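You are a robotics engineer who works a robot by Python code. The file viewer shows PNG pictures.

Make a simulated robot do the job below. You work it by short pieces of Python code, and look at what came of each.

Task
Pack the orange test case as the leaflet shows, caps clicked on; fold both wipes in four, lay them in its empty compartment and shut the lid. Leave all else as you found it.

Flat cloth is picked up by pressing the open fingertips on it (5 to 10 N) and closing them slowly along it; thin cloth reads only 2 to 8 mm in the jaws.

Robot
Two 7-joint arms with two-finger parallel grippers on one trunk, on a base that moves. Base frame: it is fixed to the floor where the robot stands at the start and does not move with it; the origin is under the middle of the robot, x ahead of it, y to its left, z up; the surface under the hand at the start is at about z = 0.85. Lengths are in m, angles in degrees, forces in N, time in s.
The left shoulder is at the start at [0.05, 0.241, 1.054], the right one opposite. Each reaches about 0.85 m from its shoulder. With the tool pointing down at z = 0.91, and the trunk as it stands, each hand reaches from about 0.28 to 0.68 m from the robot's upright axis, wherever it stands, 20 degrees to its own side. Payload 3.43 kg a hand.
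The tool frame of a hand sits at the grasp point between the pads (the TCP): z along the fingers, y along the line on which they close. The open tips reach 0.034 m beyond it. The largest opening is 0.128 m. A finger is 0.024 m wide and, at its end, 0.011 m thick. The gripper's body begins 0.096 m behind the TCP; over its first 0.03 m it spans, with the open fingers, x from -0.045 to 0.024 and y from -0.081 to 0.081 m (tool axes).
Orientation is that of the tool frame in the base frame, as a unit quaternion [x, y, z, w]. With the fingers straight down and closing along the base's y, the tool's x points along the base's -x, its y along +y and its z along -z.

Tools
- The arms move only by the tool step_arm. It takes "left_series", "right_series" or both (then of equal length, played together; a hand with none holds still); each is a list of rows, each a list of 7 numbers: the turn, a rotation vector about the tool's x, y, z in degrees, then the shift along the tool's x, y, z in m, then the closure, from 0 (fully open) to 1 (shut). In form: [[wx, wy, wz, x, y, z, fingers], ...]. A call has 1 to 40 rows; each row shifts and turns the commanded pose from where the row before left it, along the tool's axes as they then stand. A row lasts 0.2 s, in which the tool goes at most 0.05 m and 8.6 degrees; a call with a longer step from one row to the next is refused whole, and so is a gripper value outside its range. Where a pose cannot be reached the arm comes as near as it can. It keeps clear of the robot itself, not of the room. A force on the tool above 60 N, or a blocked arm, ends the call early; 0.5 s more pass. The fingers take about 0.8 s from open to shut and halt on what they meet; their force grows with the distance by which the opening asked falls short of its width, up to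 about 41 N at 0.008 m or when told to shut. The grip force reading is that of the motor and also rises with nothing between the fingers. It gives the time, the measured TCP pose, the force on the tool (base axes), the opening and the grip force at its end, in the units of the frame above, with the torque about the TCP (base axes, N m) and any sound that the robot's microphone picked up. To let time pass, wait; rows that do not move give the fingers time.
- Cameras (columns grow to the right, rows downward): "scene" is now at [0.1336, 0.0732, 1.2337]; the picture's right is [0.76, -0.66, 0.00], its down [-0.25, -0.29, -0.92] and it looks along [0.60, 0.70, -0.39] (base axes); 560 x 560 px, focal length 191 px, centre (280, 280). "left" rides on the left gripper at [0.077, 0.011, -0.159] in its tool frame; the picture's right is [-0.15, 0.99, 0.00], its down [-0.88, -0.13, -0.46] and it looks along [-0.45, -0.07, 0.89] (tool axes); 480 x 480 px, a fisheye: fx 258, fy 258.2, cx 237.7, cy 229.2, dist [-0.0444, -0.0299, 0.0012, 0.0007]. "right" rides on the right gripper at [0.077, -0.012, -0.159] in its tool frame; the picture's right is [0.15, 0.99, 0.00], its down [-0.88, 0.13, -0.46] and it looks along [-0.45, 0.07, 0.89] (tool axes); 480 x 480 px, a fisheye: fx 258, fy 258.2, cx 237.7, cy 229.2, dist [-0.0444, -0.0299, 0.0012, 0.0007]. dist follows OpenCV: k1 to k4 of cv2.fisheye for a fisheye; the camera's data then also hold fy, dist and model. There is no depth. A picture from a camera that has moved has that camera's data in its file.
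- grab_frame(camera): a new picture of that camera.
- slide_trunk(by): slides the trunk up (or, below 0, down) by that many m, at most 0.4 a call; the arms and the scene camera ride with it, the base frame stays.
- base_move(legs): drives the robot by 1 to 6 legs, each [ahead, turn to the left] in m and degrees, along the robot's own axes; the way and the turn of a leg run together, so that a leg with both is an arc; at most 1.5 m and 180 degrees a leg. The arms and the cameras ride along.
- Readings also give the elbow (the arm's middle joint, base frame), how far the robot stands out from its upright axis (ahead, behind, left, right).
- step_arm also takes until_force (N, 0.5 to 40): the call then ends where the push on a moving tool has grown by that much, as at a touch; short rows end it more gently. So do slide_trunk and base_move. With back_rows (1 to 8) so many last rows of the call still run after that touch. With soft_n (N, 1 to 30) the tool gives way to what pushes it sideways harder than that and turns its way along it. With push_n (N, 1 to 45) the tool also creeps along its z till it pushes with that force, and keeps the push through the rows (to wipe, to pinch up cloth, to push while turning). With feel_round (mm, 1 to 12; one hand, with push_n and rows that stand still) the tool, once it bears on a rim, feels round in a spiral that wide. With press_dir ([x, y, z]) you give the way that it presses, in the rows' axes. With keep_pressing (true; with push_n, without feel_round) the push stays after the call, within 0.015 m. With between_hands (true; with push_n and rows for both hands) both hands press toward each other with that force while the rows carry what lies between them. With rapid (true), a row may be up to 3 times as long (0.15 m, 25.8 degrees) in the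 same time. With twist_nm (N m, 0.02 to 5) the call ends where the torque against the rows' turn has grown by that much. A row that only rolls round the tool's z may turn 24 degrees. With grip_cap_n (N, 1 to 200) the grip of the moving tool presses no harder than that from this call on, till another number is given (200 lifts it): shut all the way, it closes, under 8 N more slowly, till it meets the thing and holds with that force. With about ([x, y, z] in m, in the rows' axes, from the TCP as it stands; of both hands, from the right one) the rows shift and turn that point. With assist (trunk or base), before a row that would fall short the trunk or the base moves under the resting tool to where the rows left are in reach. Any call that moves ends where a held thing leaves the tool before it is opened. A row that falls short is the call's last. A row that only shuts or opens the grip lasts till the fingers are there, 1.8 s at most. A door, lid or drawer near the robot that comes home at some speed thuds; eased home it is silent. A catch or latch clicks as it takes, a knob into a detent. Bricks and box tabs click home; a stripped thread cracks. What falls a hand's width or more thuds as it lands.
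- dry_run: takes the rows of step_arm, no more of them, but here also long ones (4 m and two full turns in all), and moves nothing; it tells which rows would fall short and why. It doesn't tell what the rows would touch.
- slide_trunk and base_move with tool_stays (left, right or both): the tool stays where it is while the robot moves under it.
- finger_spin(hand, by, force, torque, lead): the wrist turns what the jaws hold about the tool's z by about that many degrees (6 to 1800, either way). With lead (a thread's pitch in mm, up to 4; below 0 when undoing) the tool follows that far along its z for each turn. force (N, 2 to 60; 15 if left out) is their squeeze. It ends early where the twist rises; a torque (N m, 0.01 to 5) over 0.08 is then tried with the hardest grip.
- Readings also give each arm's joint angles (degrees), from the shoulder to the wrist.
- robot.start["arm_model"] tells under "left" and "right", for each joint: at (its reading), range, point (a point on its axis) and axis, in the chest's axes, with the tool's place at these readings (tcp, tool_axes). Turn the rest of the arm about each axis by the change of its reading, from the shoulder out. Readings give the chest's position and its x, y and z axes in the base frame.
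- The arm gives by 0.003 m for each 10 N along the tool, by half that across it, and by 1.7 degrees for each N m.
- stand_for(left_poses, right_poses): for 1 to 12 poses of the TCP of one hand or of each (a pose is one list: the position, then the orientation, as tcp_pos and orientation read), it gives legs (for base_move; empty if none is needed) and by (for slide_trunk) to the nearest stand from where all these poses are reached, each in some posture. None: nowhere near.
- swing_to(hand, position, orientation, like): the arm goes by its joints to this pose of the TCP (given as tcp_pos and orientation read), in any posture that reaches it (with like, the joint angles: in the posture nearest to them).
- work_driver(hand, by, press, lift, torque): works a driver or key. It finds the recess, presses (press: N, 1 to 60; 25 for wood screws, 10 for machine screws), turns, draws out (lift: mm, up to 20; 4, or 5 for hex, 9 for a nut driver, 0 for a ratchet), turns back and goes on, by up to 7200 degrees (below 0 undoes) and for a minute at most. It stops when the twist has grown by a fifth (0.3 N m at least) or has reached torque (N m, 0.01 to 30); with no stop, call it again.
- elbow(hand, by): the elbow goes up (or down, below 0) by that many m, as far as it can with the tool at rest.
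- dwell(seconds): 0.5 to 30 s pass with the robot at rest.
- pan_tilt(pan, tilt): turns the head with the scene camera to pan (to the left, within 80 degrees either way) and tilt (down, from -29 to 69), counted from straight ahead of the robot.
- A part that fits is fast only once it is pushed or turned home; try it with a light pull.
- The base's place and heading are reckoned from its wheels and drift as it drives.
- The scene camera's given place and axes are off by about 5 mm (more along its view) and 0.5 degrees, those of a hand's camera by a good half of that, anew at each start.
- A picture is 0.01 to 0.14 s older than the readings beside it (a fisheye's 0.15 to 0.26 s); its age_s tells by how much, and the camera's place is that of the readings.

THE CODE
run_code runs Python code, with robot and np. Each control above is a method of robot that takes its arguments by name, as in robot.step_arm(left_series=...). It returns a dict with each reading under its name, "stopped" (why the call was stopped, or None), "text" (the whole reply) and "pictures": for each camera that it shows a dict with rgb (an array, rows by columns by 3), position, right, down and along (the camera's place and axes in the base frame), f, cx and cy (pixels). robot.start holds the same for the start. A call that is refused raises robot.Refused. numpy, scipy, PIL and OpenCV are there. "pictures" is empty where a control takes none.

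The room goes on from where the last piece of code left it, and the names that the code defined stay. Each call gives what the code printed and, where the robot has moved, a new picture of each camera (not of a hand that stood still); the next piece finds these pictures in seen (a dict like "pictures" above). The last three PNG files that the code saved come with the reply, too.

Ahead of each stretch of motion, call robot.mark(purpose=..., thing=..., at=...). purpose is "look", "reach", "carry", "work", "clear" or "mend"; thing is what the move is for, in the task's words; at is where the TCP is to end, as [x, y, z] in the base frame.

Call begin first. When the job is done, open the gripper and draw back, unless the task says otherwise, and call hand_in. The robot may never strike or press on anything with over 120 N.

Request:
begin()

```text
The code runs in /workdir/runs/start0.
clock: 0.0
left_tcp_pos: [0.2408, 0.369, 1.2033]
left_orientation: [0.0, 1.0, 0.0, 0.001]
left_ft_force: [0.0, 0.0, 0.0]
left_torque: [0.0, 0.0, 0.0]
left_finger_gap: 0.1282
left_grip_force: 0.0
left_joint angles: [20.1, 143.1, 13.6, 93.1, -31.0, 115.2, -165.9]
left_elbow: [-0.018, 0.423, 1.296]
right_tcp_pos: [0.3727, 0.016, 1.2045]
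right_orientation: [0.001, 1.0, 0.001, 0.0]
right_ft_force: [0.0, 0.0, 0.0]
right_torque: [0.0, 0.0, 0.0]
right_finger_gap: 0.1282
right_grip_force: 0.0
right_joint angles: [152.5, -4.1, -116.1, 52.3, 155.9, -109.4, 53.2]
right_elbow: [0.2, -0.201, 1.323]
trunk travel left (down, up): [-0.225, 0.176]
robot x, y, heading: [-0.0045, 0.0022, 0.1]
stands out: [0.42, 0.28, 0.49, 0.3]
chest position: [0.0, -0.0, 1.0538]
chest axes: [[1.0, 0.0, 0.0], [0.0, 1.0, 0.0], [0.0, 0.0, 1.0]]
head pan, tilt: [49.0, 22.9]
at 0 s; pictures: scene, right, left
```

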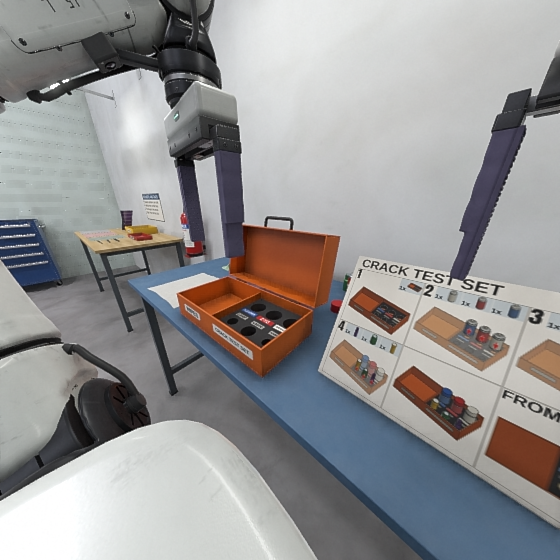

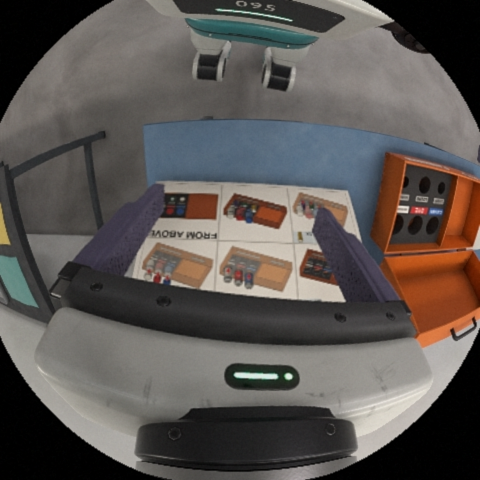

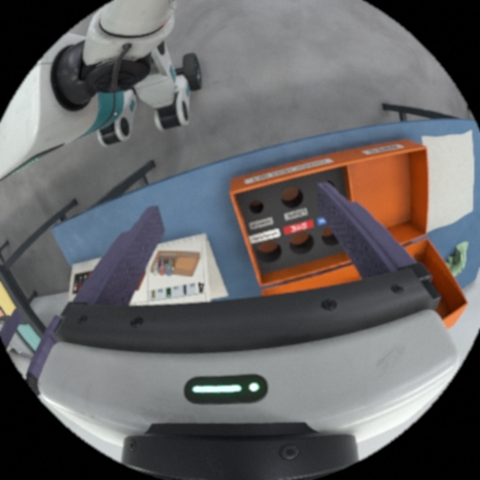

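```python
import os, json
from PIL import Image
print(os.getcwd(), os.listdir('.'))
print(robot.start.keys())
for k,v in robot.start['pictures'].items():
    print(k, {a:(b if a!='rgb' else b.shape) for a,b in v.items()})
print(robot.start['arm_model'])
def save(p,name,box=None,scale=2):
    im=Image.fromarray(p['rgb'] if isinstance(p,dict) else p)
    if box: im=im.crop(box)
    im=im.resize((int(im.width*scale),int(im.height*scale)),Image.LANCZOS); im.save(name)
P=robot.start['pictures']
save(P['scene'],'a.png',(310,240,560,540),4)
save(P['scene'],'b.png',(110,190,370,400),4)
save(P['right'],'c.png',(120,160,380,320),4)
```

```text
/workdir/runs/start0 ['now.json', '.link', '.new', '.mark', '.shown', 'printed.txt', 'pics']
dict_keys(['stopped', 'text', 'clock', 'left_tcp_pos', 'left_orientation', 'left_ft_force', 'left_torque', 'left_finger_gap', 'left_grip_force', 'left_joint angles', 'left_elbow', 'right_tcp_pos', 'right_orientation', 'right_ft_force', 'right_torque', 'right_finger_gap', 'right_grip_force', 'right_joint angles', 'right_elbow', 'trunk travel left (down, up)', 'robot x, y, heading', 'stands out', 'chest position', 'chest axes', 'head pan, tilt', 'pictures', 'arm_model'])
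scene {'position': array([0.1336, 0.0732, 1.2337]), 'right': array([ 0.7551, -0.6556,  0.    ]), 'down': array([-0.2547, -0.2934, -0.9214]), 'along': array([ 0.6041,  0.6958, -0.3885]), 'f': 191.4, 'cx': 280.0, 'cy': 280.0, 'age_s': 0.084, 'rgb': (560, 560, 3)}
right {'position': array([0.2951, 0.0041, 1.3646]), 'right': array([-0.1456,  0.9894,  0.0031]), 'down': array([0.8801, 0.1282, 0.4571]), 'along': array([ 0.4518,  0.0693, -0.8894]), 'f': 258.0, 'cx': 237.7, 'cy': 229.2, 'fy': 258.2, 'dist': array([-0.0444, -0.0299,  0.0012,  0.0007]), 'model': 'fisheye', 'age_s': 0.225, 'rgb': (480, 480, 3)}
left {'position': array([0.164 , 0.3797, 1.3621]), 'right': array([1.458e-01, 9.893e-01, 9.000e-04]), 'down': array([ 0.8797, -0.1301,  0.4575]), 'along': array([ 0.4527, -0.0659, -0.8892]), 'f': 258.0, 'cx': 237.7, 'cy': 229.2, 'fy': 258.2, 'dist': array([-0.0444, -0.0299,  0.0012,  0.0007]), 'model': 'fisheye', 'age_s': 0.226, 'rgb': (480, 480, 3)}
{'left': {'at': [20.15, 143.14, 13.62, 93.08, -31.04, 115.16, -165.89], 'range': [[-66.0, 170.0], [-23.0, 147.0], [-147.0, 147.0], [2.0, 144.0], [-164.0, 164.0], [-115.0, 115.0], [-172.0, 172.0]], 'point': [[0.05, 0.1767, 0.0], [0.05, 0.2411, 0.0], [0.0244, 0.2969, 0.0699], [-0.0182, 0.4234, 0.2422], [0.0615, 0.414, 0.2986], [0.2405, 0.369, 0.3856], [0.2405, 0.369, 0.3306]], 'axis': [[0.0, -1.0, 0.0], [0.9388, 0.0, 0.3444], [0.2756, -0.5999, -0.7511], [0.4218, 0.7776, -0.4663], [-0.8773, 0.2203, -0.4263], [0.2435, 0.9699, 0.0001], [-0.0013, 0.0002, 1.0]], 'slides': [False, False, False, False, False, False, False], 'tcp': [0.2408, 0.369, 0.1496], 'tool_axes': [[-1.0, -0.0003, -0.0013], [-0.0003, 1.0, -0.0002], [0.0013, -0.0002, -1.0]]}, 'right': {'at': [152.52, -4.15, -116.05, 52.32, 155.86, -109.43, 53.15], 'range': [[-66.0, 170.0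], [-23.0, 147.0], [-147.0, 147.0], [2.0, 144.0], [-164.0, 164.0], [-115.0, 115.0], [-172.0, 172.0]], 'point': [[0.05, -0.1768, 0.0], [0.05, -0.2412, 0.0], [0.0928, -0.2344, 0.0823], [0.1999, -0.2008, 0.2691], [0.2571, -0.1383, 0.3184], [0.3725, 0.0154, 0.3868], [0.3726, 0.0155, 0.3318]], 'axis': [[0.0, -1.0, 0.0], [0.8872, 0.0, -0.4614], [0.4602, 0.0723, 0.8848], [-0.8117, 0.438, 0.3864], [0.566, 0.7533, 0.3349], [0.7997, -0.6004, -0.0011], [0.0005, 0.0026, -1.0]], 'slides': [False, False, False, False, False, False, False], 'tcp': [0.3727, 0.016, 0.1508], 'tool_axes': [[-1.0, 0.0009, -0.0005], [0.0009, 1.0, 0.0026], [0.0005, 0.0026, -1.0]]}}
at 0 s; pictures: a.png, b.png, c.png
```

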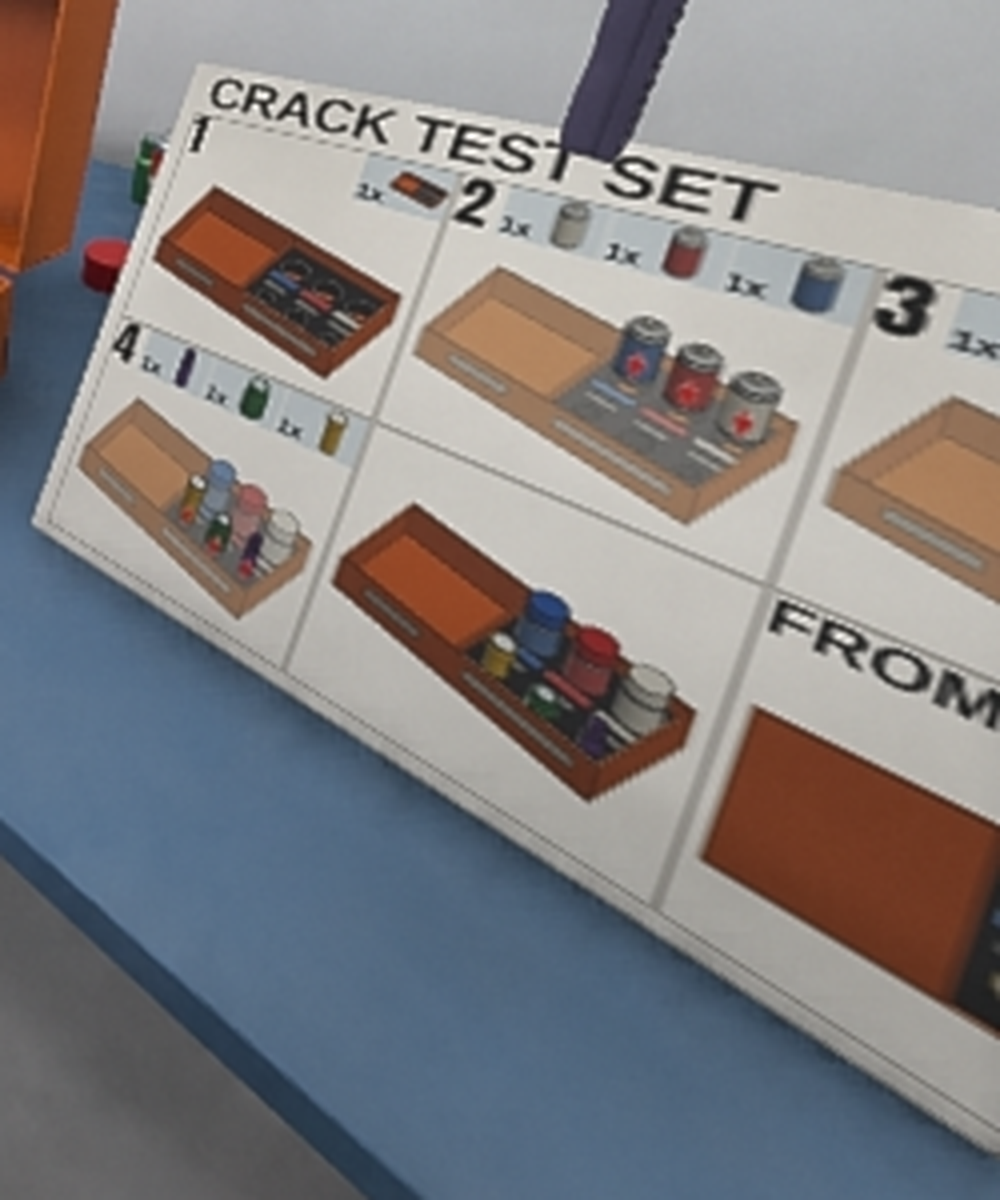

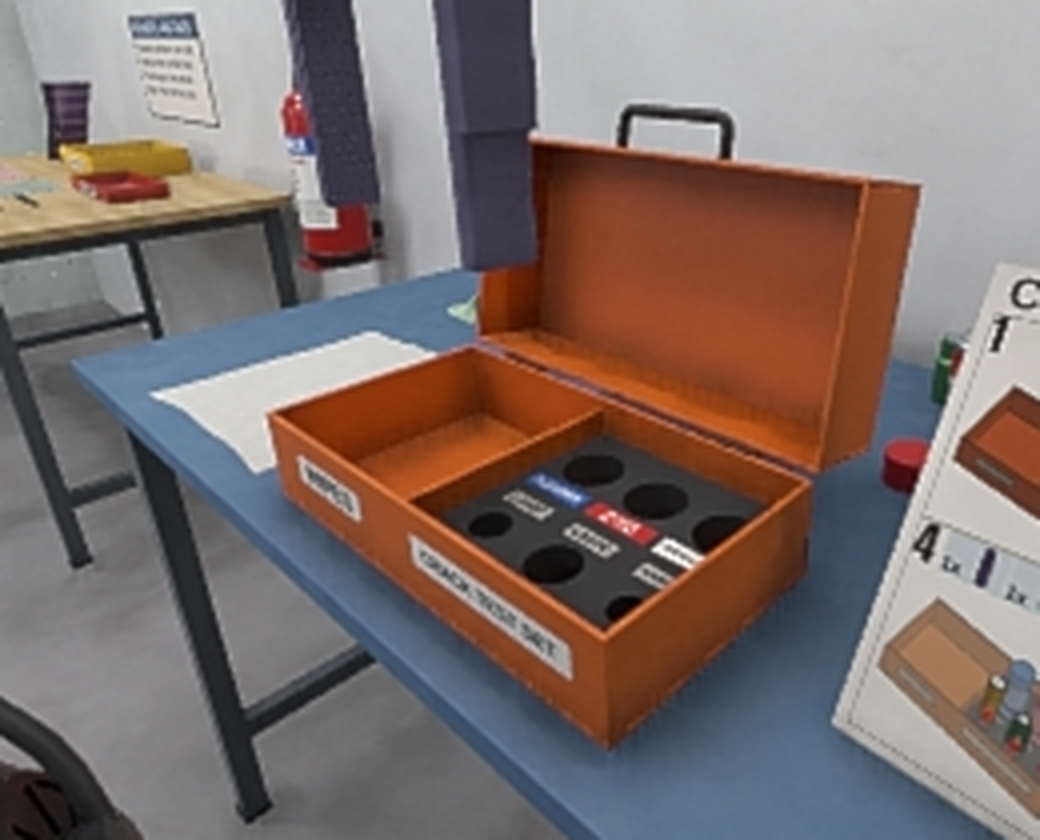

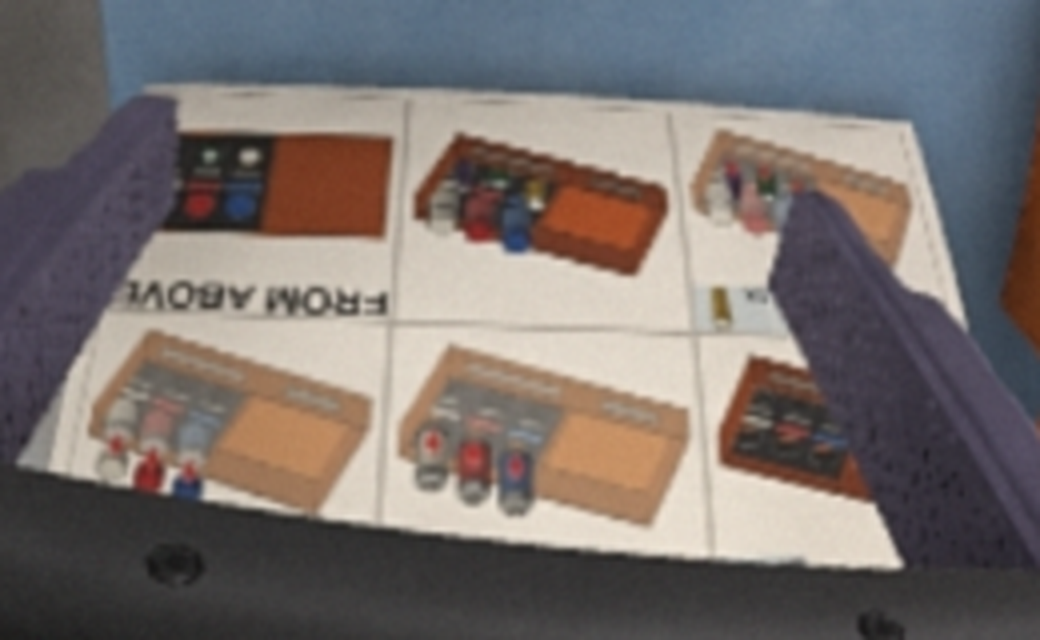

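```python
robot.mark(purpose="look", thing="leaflet", at=[0.3727,0.016,1.2045])
r=robot.pan_tilt(pan=5, tilt=28)
print(r['text'])
s=robot.grab_frame(camera='scene')
print(s.keys())
S1=s['pictures']['scene']
print({a:b for a,b in S1.items() if a!='rgb'})
save(S1,'a.png',None,2)
```

```text
clock: 1.5
left_tcp_pos: [0.2408, 0.369, 1.2033]
left_orientation: [0.0, 1.0, 0.0, 0.001]
left_ft_force: [0.0, 0.0, 0.0]
left_torque: [0.01, 0.0, 0.0]
left_finger_gap: 0.1282
left_grip_force: 0.1
left_joint angles: [20.1, 143.1, 13.6, 93.1, -31.0, 115.2, -165.9]
left_elbow: [-0.018, 0.423, 1.296]
right_tcp_pos: [0.3727, 0.016, 1.2045]
right_orientation: [0.0, 1.0, 0.001, 0.0]
right_ft_force: [0.0, 0.0, 0.0]
right_torque: [0.0, 0.01, 0.0]
right_finger_gap: 0.1282
right_grip_force: 0.1
right_joint angles: [152.5, -4.1, -116.1, 52.3, 155.9, -109.4, 53.2]
right_elbow: [0.2, -0.201, 1.323]
trunk travel left (down, up): [-0.225, 0.176]
robot x, y, heading: [-0.0045, 0.0022, 0.1]
stands out: [0.42, 0.28, 0.49, 0.3]
chest position: [0.0, -0.0, 1.0538]
chest axes: [[1.0, 0.0, 0.0], [0.0, 1.0, 0.0], [0.0, 0.0, 1.0]]
head pan, tilt: [5.1, 27.9]
dict_keys(['stopped', 'text', 'taken', 'pictures'])
{'position': array([0.1663, 0.0085, 1.2246]), 'right': array([ 0.0889, -0.996 ,  0.    ]), 'down': array([-0.4665, -0.0417, -0.8835]), 'along': array([ 0.88  ,  0.0786, -0.4684]), 'f': 191.4, 'cx': 280.0, 'cy': 280.0, 'age_s': 0.087}
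at 2 s; pictures: scene, a.png
```

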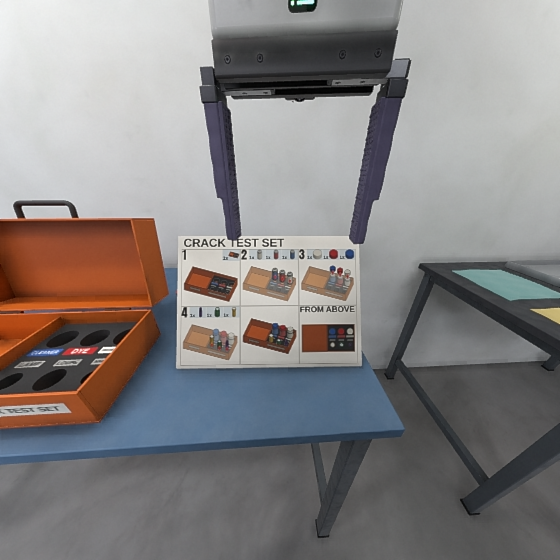

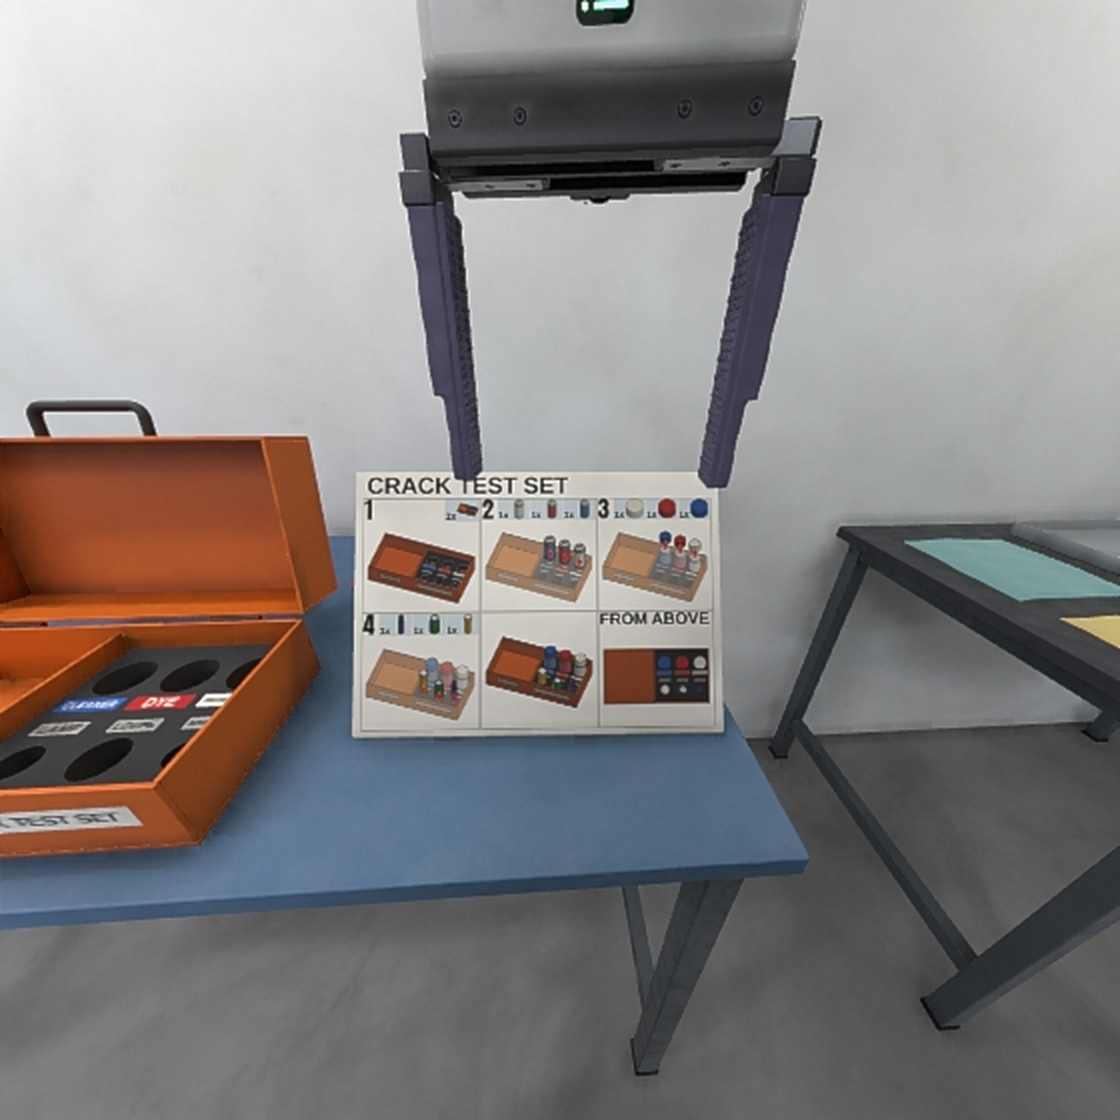

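```python
def avg(cam,n=6):
    ps=[robot.grab_frame(camera=cam)['pictures'][cam] for i in range(n)]
    p=dict(ps[-1]); p['rgb']=np.clip(np.mean([q['rgb'].astype(float) for q in ps],0)+.5,0,255).astype(np.uint8)
    return p
S1=avg('scene',8)
save(S1,'a.png',(170,230,370,375),6)
R0=avg('right',6); L0=avg('left',6)
save(R0,'b.png',None,2.3); save(L0,'c.png',None,2.3)
```

```text
at 2 s; pictures: a.png, b.png, c.png
```

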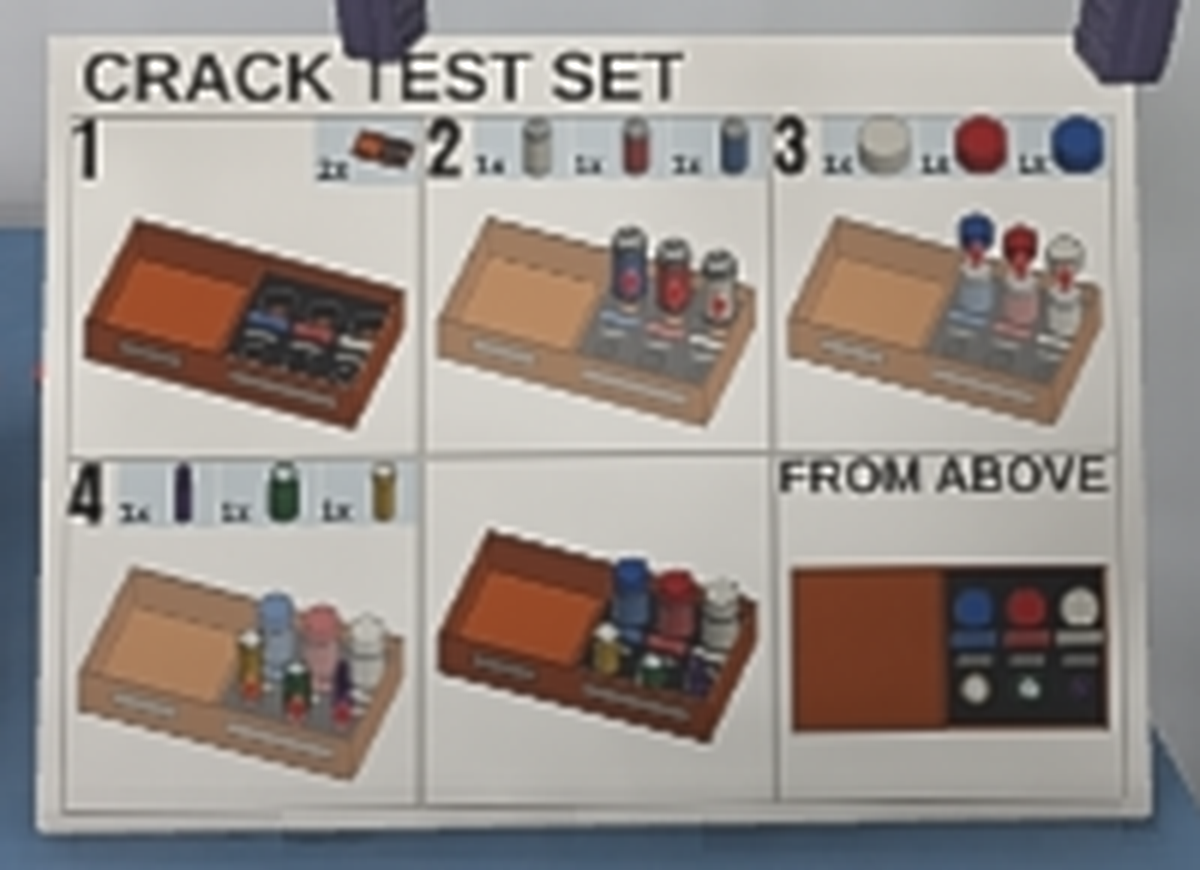

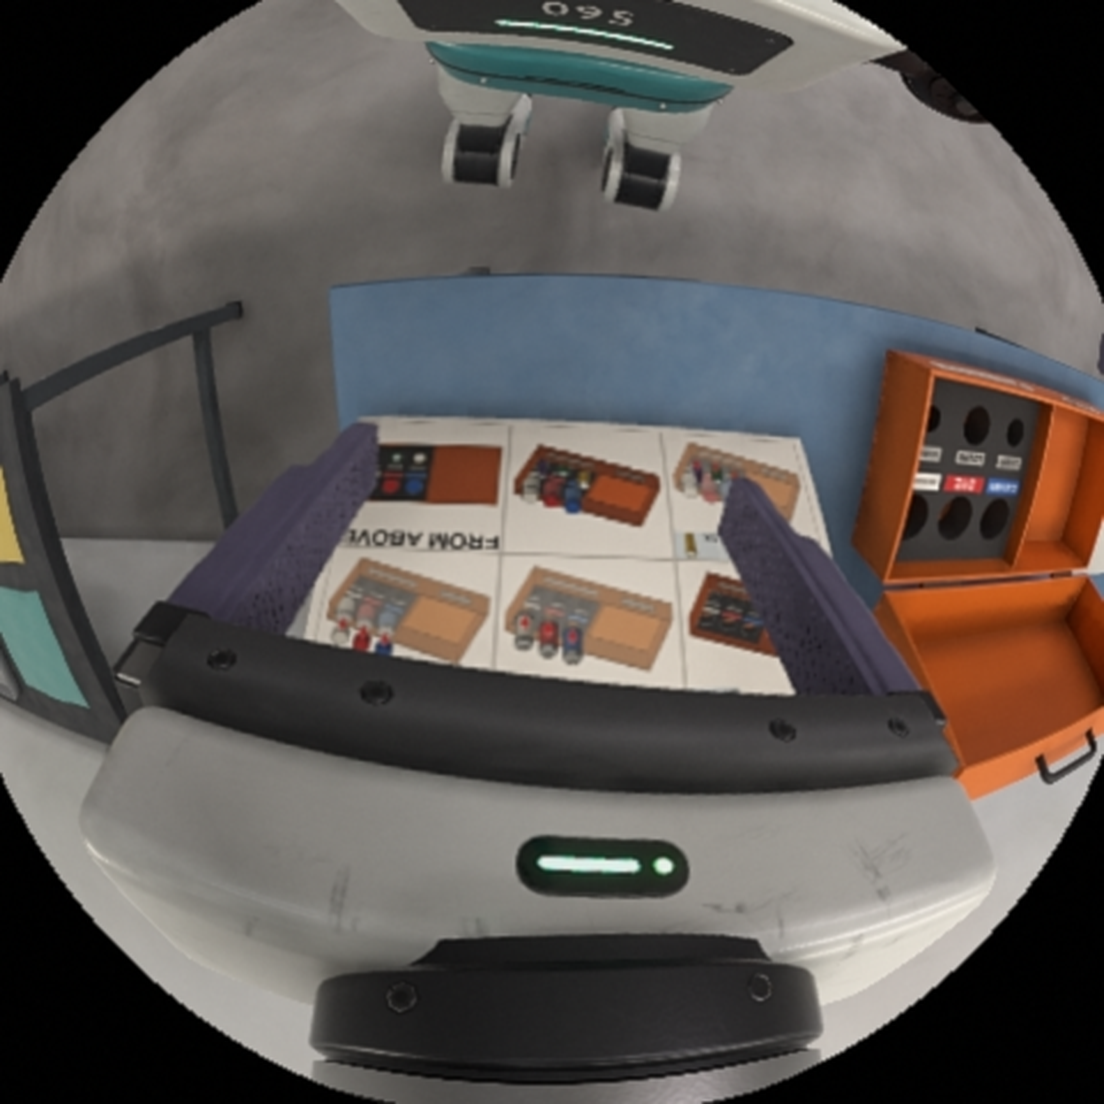

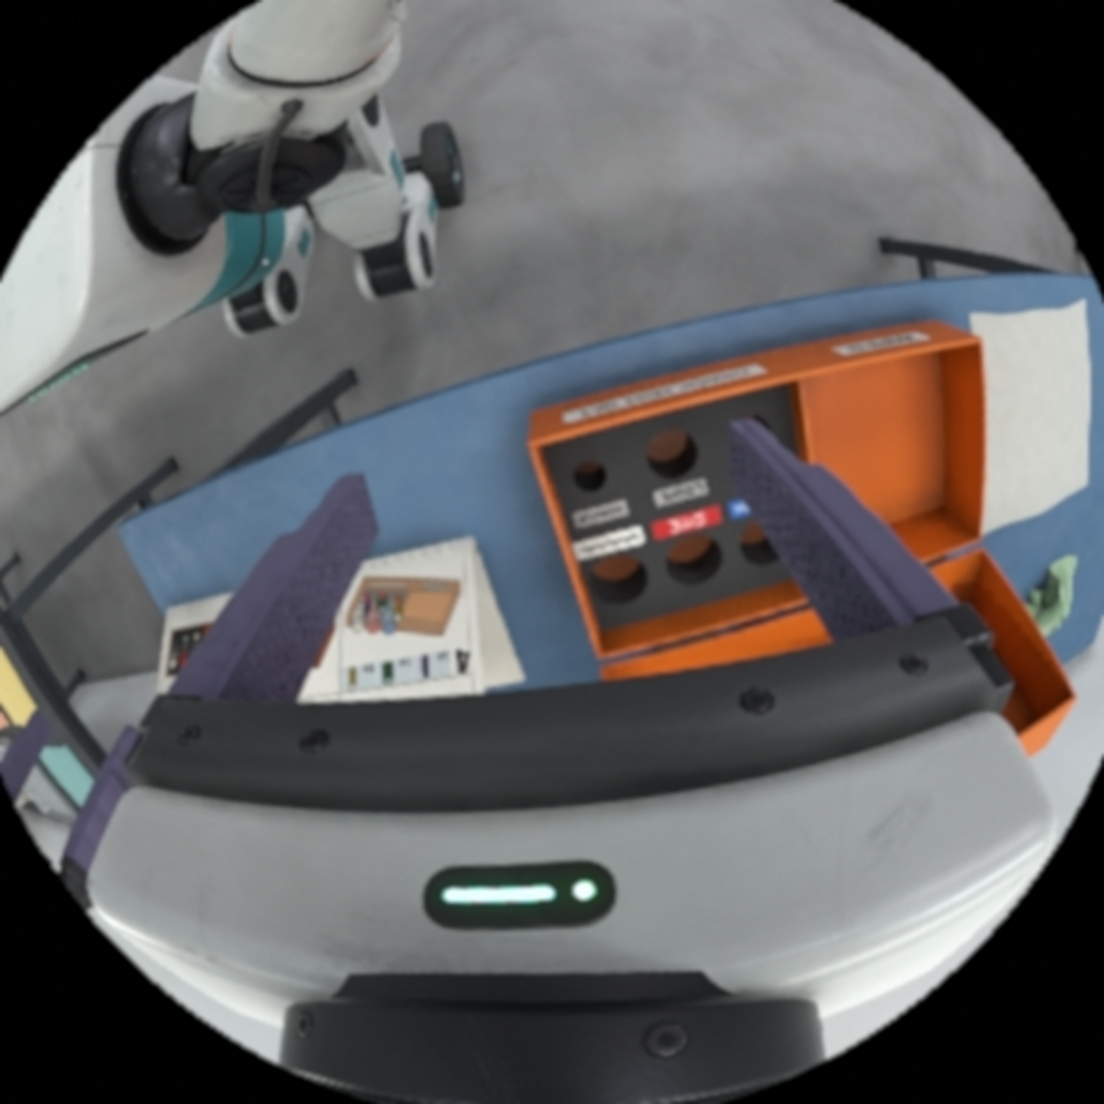

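```python
import cv2
from scipy.spatial.transform import Rotation as Rot
from PIL import ImageDraw
def camR(p):
    M=np.array([p['right'],p['down'],p['along']],float).T
    u,s,vt=np.linalg.svd(M); return u@vt
def ray(p,u,v):
    if 'dist' in p:
        x=(u-p['cx'])/p['f']; y=(v-p['cy'])/p['fy']; rd=np.hypot(x,y); k=p['dist']; th=rd
        for i in range(30):
            fth=th*(1+k[0]*th**2+k[1]*th**4+k[2]*th**6+k[3]*th**8)-rd
            d=1+3*k[0]*th**2+5*k[1]*th**4+7*k[2]*th**6+9*k[3]*th**8
            th-=fth/d
        dv=np.array([np.sin(th)*x/max(rd,1e-9),np.sin(th)*y/max(rd,1e-9),np.cos(th)])
    else:
        dv=np.array([(u-p['cx'])/p['f'],(v-p['cy'])/p['f'],1.]); dv/=np.linalg.norm(dv)
    return camR(p)@dv
def proj(p,X):
    X=np.asarray(X,float); c=(X-np.asarray(p['position']))@camR(p)
    if 'dist' in p:
        r=np.hypot(c[...,0],c[...,1]); th=np.arctan2(r,c[...,2]); k=p['dist']
        rd=th*(1+k[0]*th**2+k[1]*th**4+k[2]*th**6+k[3]*th**8); rd=np.where(th>1.45,5,rd)
        r=np.maximum(r,1e-9)
        return np.stack([p['cx']+p['f']*rd*c[...,0]/r,p['cy']+p['fy']*rd*c[...,1]/r],-1)
    z=np.where(c[...,2]>1e-3,c[...,2],1e-6)
    return np.stack([p['cx']+p['f']*c[...,0]/z,p['cy']+p['f']*c[...,1]/z],-1)
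def onz(p,u,v,z):
    d=ray(p,u,v); o=np.asarray(p['position']); return o+d*(z-o[2])/d[2]
def tri(obs):
    A=np.zeros((3,3));b=np.zeros(3)
    for p,u,v in obs:
        d=ray(p,u,v); M=np.eye(3)-np.outer(d,d); A+=M; b+=M@np.asarray(p['position'])
    X=np.linalg.solve(A,b)
    return X,[np.round(proj(p,X)-[u,v],1).tolist() for p,u,v in obs]
def ortho(p,z,xr,yr,res=0.001,name=None,grid=0.05):
    # picture: up = +x, left = +y
    xs=np.arange(xr[1],xr[0],-res); ys=np.arange(yr[1],yr[0],-res)
    Y,X=np.meshgrid(ys,xs); W=np.stack([X,Y,np.full_like(X,z)],-1)
    uv=proj(p,W).astype(np.float32)
    im=cv2.remap(p['rgb'],uv[...,0],uv[...,1],cv2.INTER_CUBIC)
    I=Image.fromarray(im); d=ImageDraw.Draw(I,'RGBA')
    if grid:
        for gx in np.arange(np.ceil(xr[0]/grid)*grid,xr[1],grid):
            r=(xr[1]-gx)/res; d.line([(0,r),(I.width,r)],fill=(255,255,0,70)); d.text((2,r),'%.2f'%gx,fill=(255,255,0,255))
        for gy in np.arange(np.ceil(yr[0]/grid)*grid,yr[1],grid):
            c=(yr[1]-gy)/res; d.line([(c,0),(c,I.height)],fill=(255,255,0,70)); d.text((c+2,2),'%.2f'%gy,fill=(255,255,0,255))
    if name: I.save(name)
    return I
S0=robot.start['pictures']['scene']
ortho(S0,0.85,(0.1,1.0),(-0.3,1.2),0.0013,'a.png',0.1)
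ortho(L0,0.85,(0.1,1.0),(-0.3,1.2),0.0013,'b.png',0.1)
ortho(S1,0.85,(0.1,1.0),(-0.5,1.0),0.0013,'c.png',0.1)
print(tri([(S1,403.5,430),(R0,144,125.5)]))
print(tri([(S1,176,368),(R0,348,190),(S0,318,371),(L0,206,233.5)]))
print(tri([(S1,78,391.5),(S0,261,348.5),(L0,230.5,193),(R0,404,158)]))
print(tri([(S1,178,236.5),(S0,359.5,256)]))
```

```text
(array([ 0.34599429, -0.17837924,  0.86002459]), [[-0.4, -0.1], [-0.2, -0.1]])
(array([0.42433162, 0.26878128, 0.8539235 ]), [[-3.4, 1.2], [-2.1, 0.7], [0.1, 0.1], [-0.4, 0.6]])
(array([0.31269998, 0.3432213 , 0.9339269 ]), [[-8.5, 3.2], [-0.4, 1.7], [-1.2, 1.9], [-1.4, 2.5]])
(array([0.62619998, 0.31184193, 1.09279796]), [[0.0, 0.3], [0.1, -0.2]])
at 2 s; pictures: a.png, b.png, c.png
```

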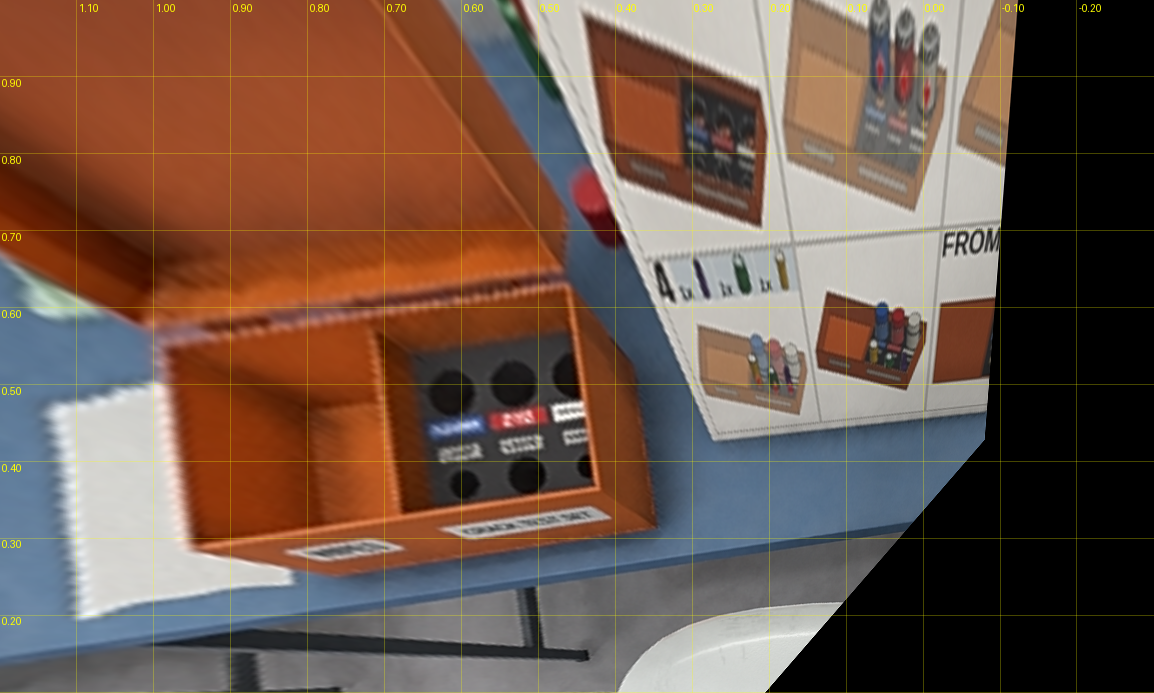

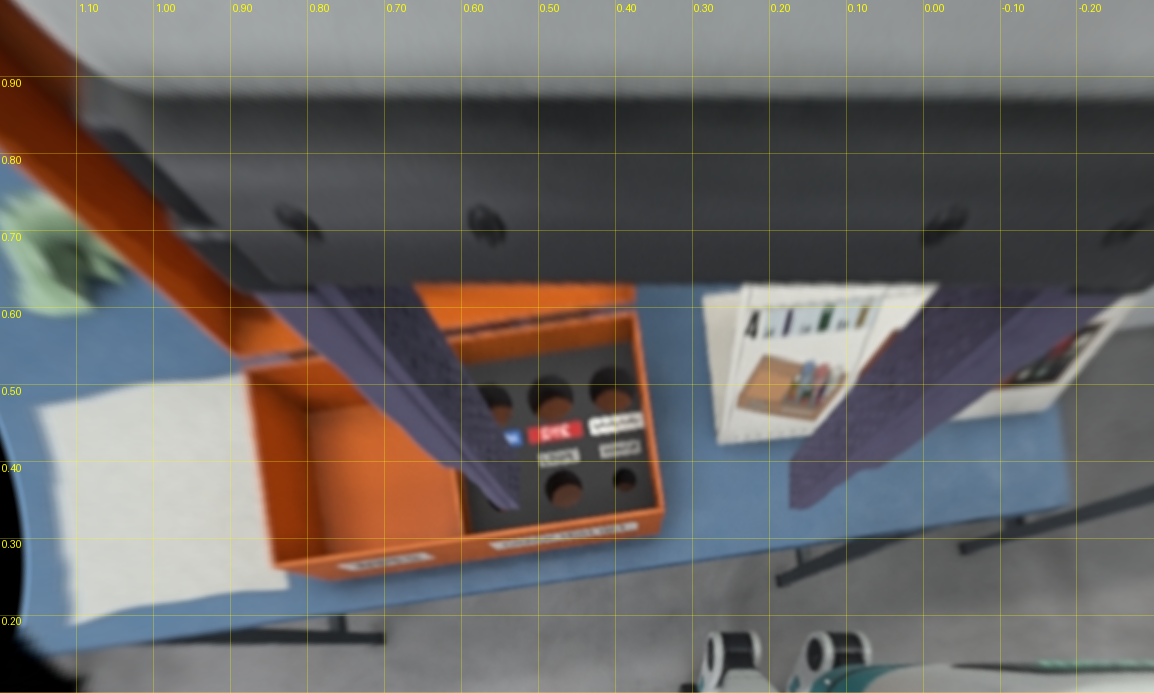

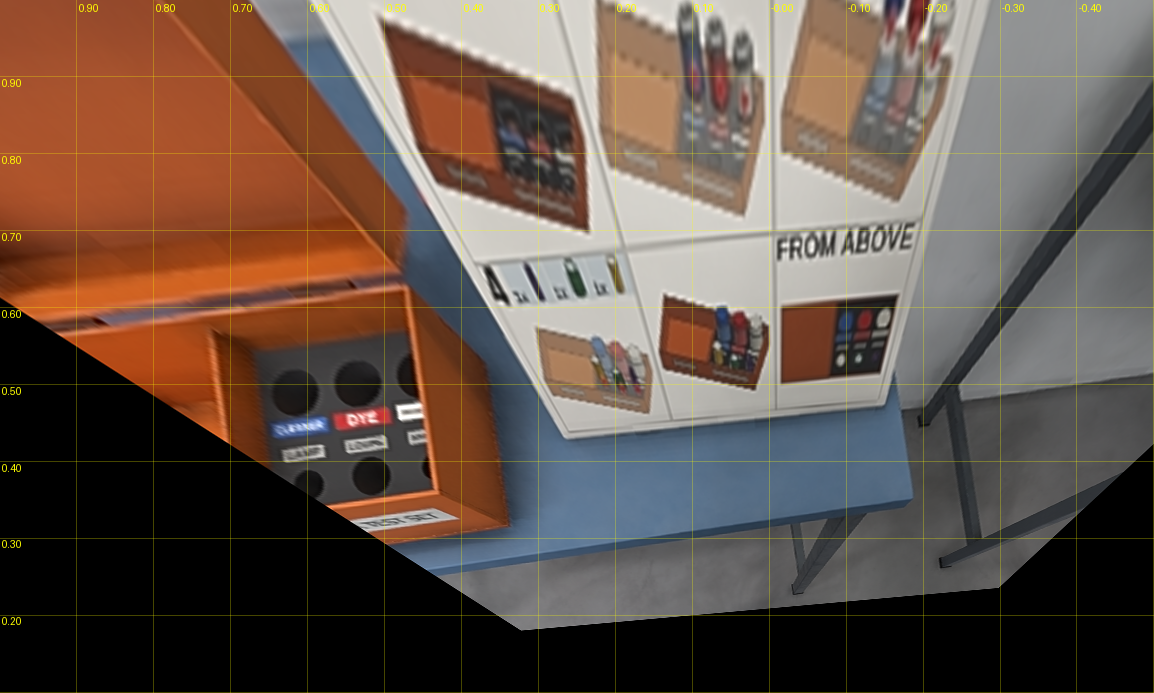

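```python
robot.mark(purpose="look", thing="cans, caps and wipes", at=[0.3727,0.016,1.375])
r=robot.slide_trunk(by=0.17)
r=robot.pan_tilt(pan=45, tilt=32)
print(r['text'])
S2=avg('scene'); R1=avg('right'); L1=avg('left')
save(S2,'a.png',None,2); save(R1,'b.png',None,2); save(L1,'c.png',None,2)
```

```text
clock: 5.6
left_tcp_pos: [0.2407, 0.3689, 1.373]
left_orientation: [0.0, 1.0, 0.0, 0.001]
left_ft_force: [0.9, 1.3, -1.6]
left_torque: [-0.26, 0.23, -0.07]
left_finger_gap: 0.1282
left_grip_force: 0.0
left_joint angles: [20.2, 143.1, 13.7, 93.1, -31.1, 115.2, -165.8]
left_elbow: [-0.018, 0.423, 1.465]
right_tcp_pos: [0.3723, 0.016, 1.3743]
right_orientation: [0.0, 1.0, 0.001, 0.0]
right_ft_force: [1.4, 0.2, -2.7]
right_torque: [-0.09, 0.38, -0.03]
right_finger_gap: 0.1282
right_grip_force: 0.1
right_joint angles: [152.6, -4.1, -116.1, 52.4, 155.9, -109.4, 53.2]
right_elbow: [0.2, -0.201, 1.493]
trunk travel left (down, up): [-0.395, 0.006]
robot x, y, heading: [-0.0045, 0.0022, 0.1]
stands out: [0.42, 0.28, 0.49, 0.3]
chest position: [-0.0, -0.0, 1.2234]
chest axes: [[1.0, 0.0, 0.0], [0.0, 1.0, 0.0], [0.0, 0.0, 1.0]]
head pan, tilt: [45.0, 32.1]
at 6 s; pictures: scene, right, left, a.png, b.png, c.png
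```

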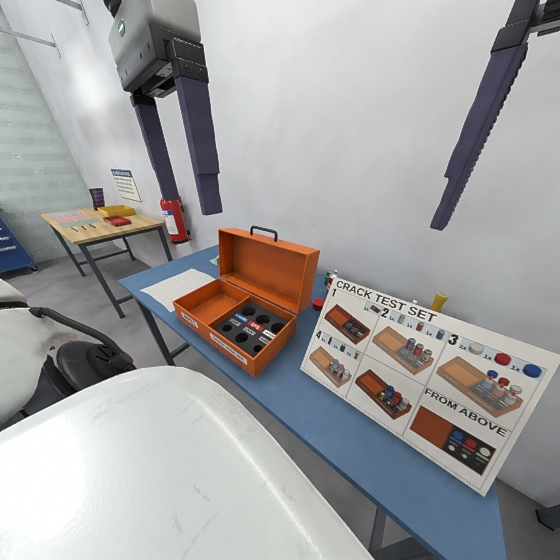

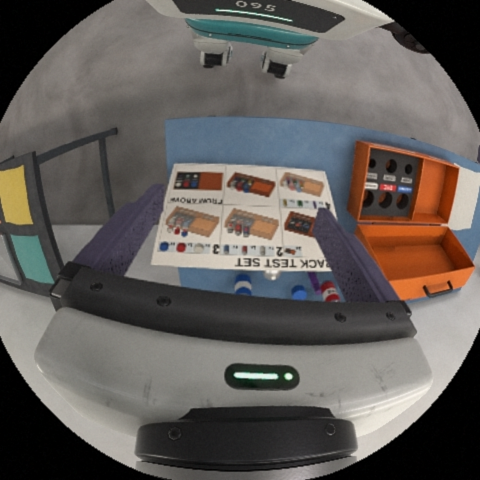

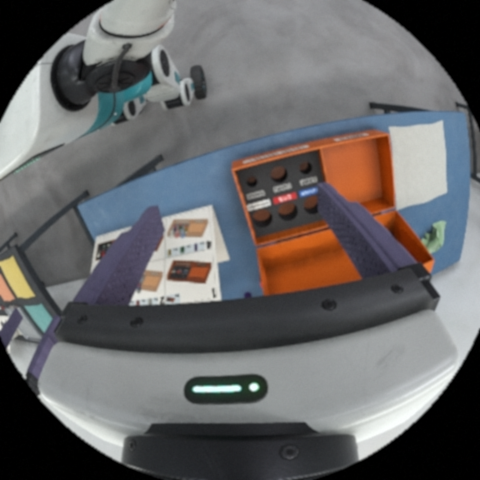

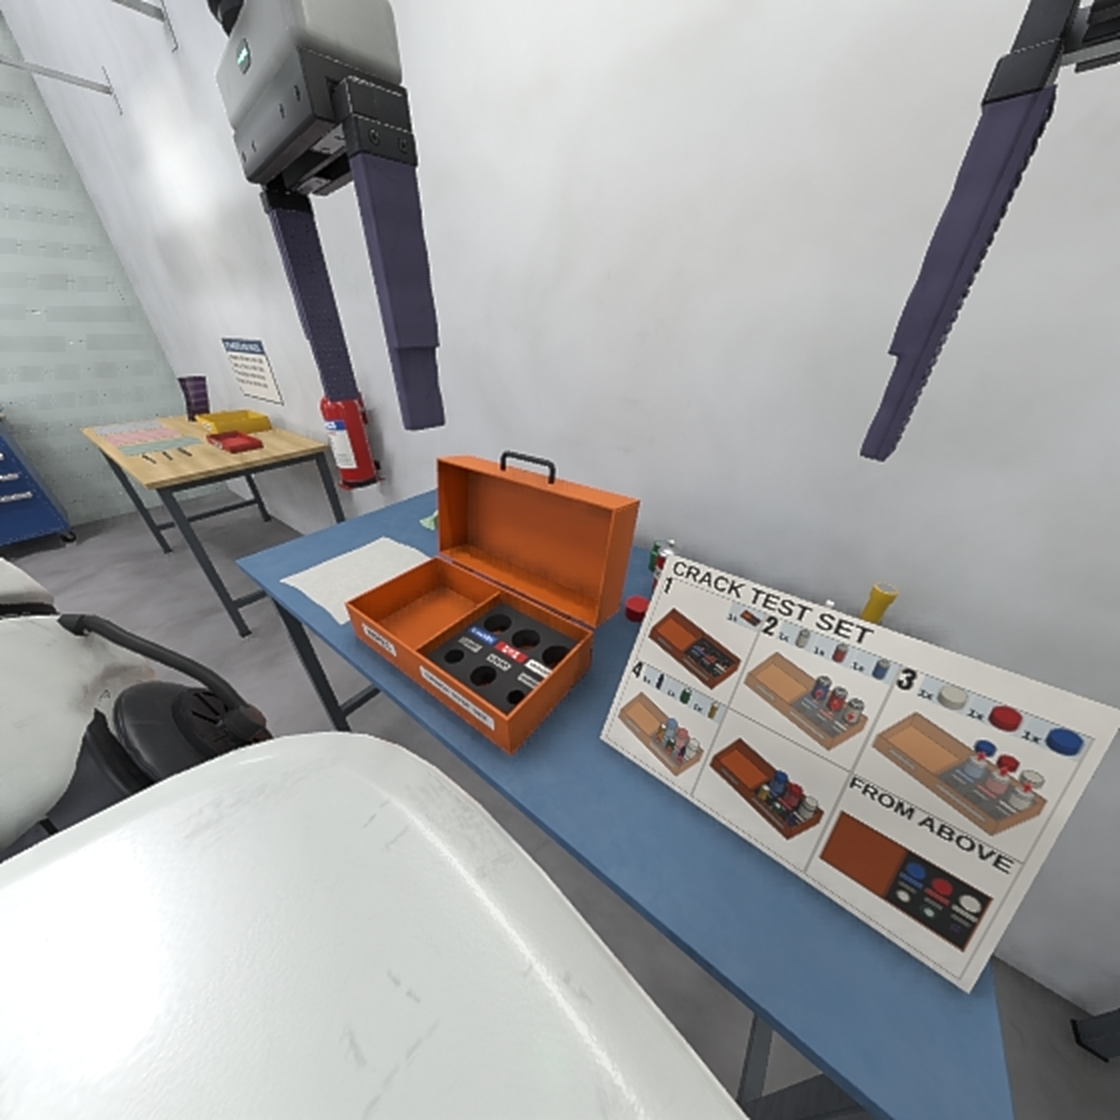

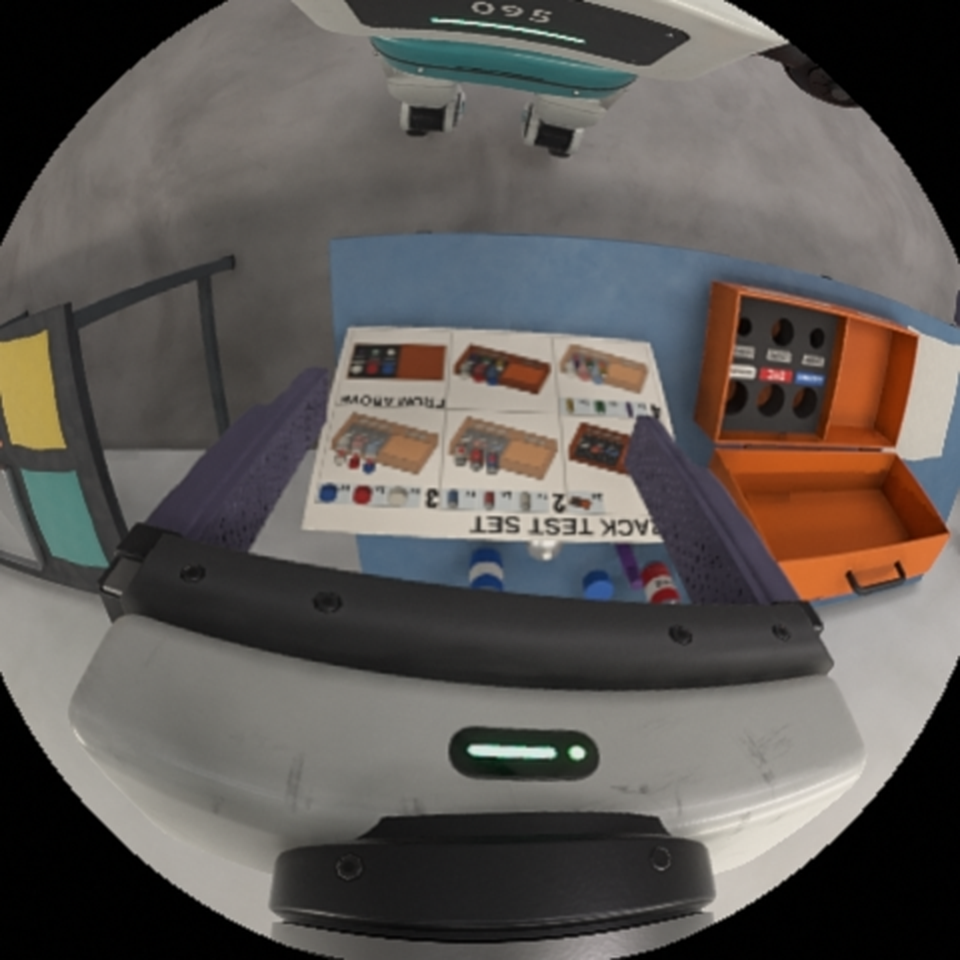

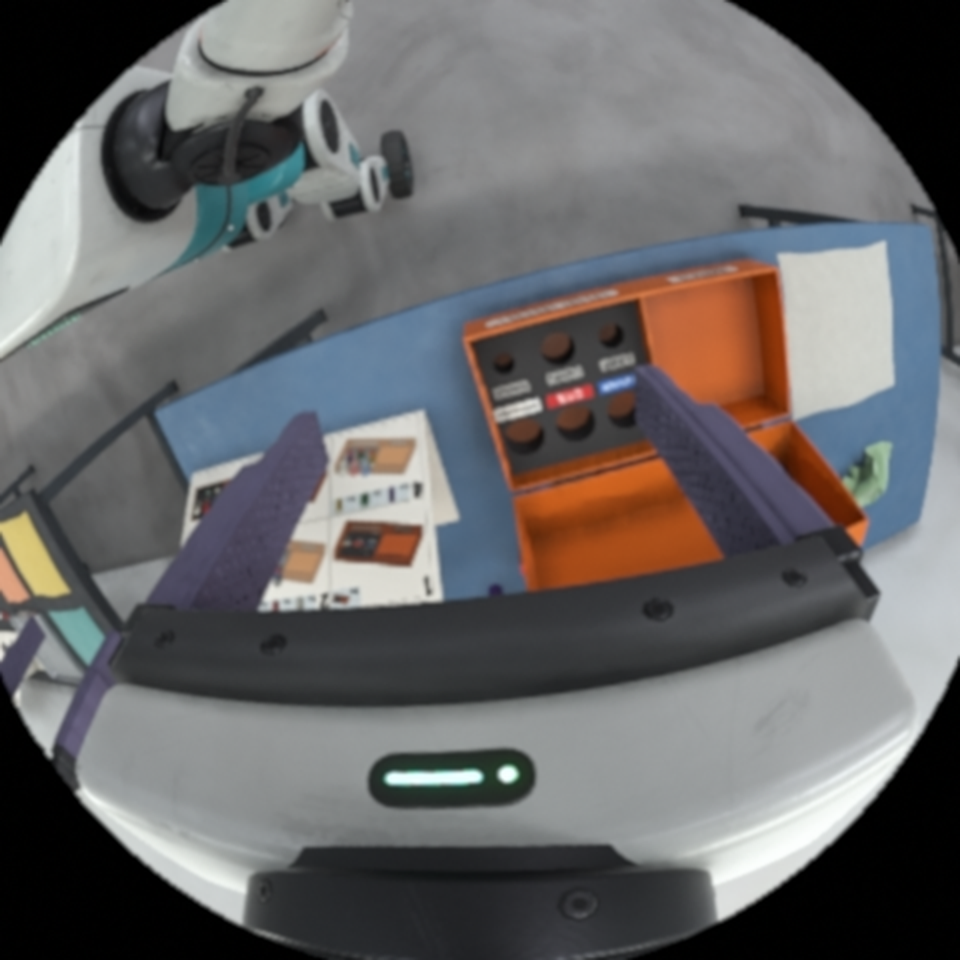

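```python
ortho(R1,0.85,(0.1,1.1),(-0.9,0.9),0.0015,'a.png',0.1)
ortho(L1,0.85,(0.0,1.1),(-0.3,1.5),0.0015,'b.png',0.1)
save(S2,'c.png',(290,250,470,350),6)
print(tri([(S2,415,301.5),(R1,271,277)]))
print(tri([(S2,335,273),(S0,354,277)]))
print(tri([(S2,318,302),(S0,337,302.5)]))
```

```text
(array([0.59512224, 0.10432328, 1.12296019]), [[-5.2, -4.9], [-6.3, -3.3]])
(array([0.92181306, 0.4624054 , 0.90641213]), [[-0.4, -0.1], [0.5, 0.1]])
(array([0.69168898, 0.39806646, 0.88682803]), [[-0.1, -0.0], [0.2, 0.0]])
at 6 s; pictures: a.png, b.png, c.png
```

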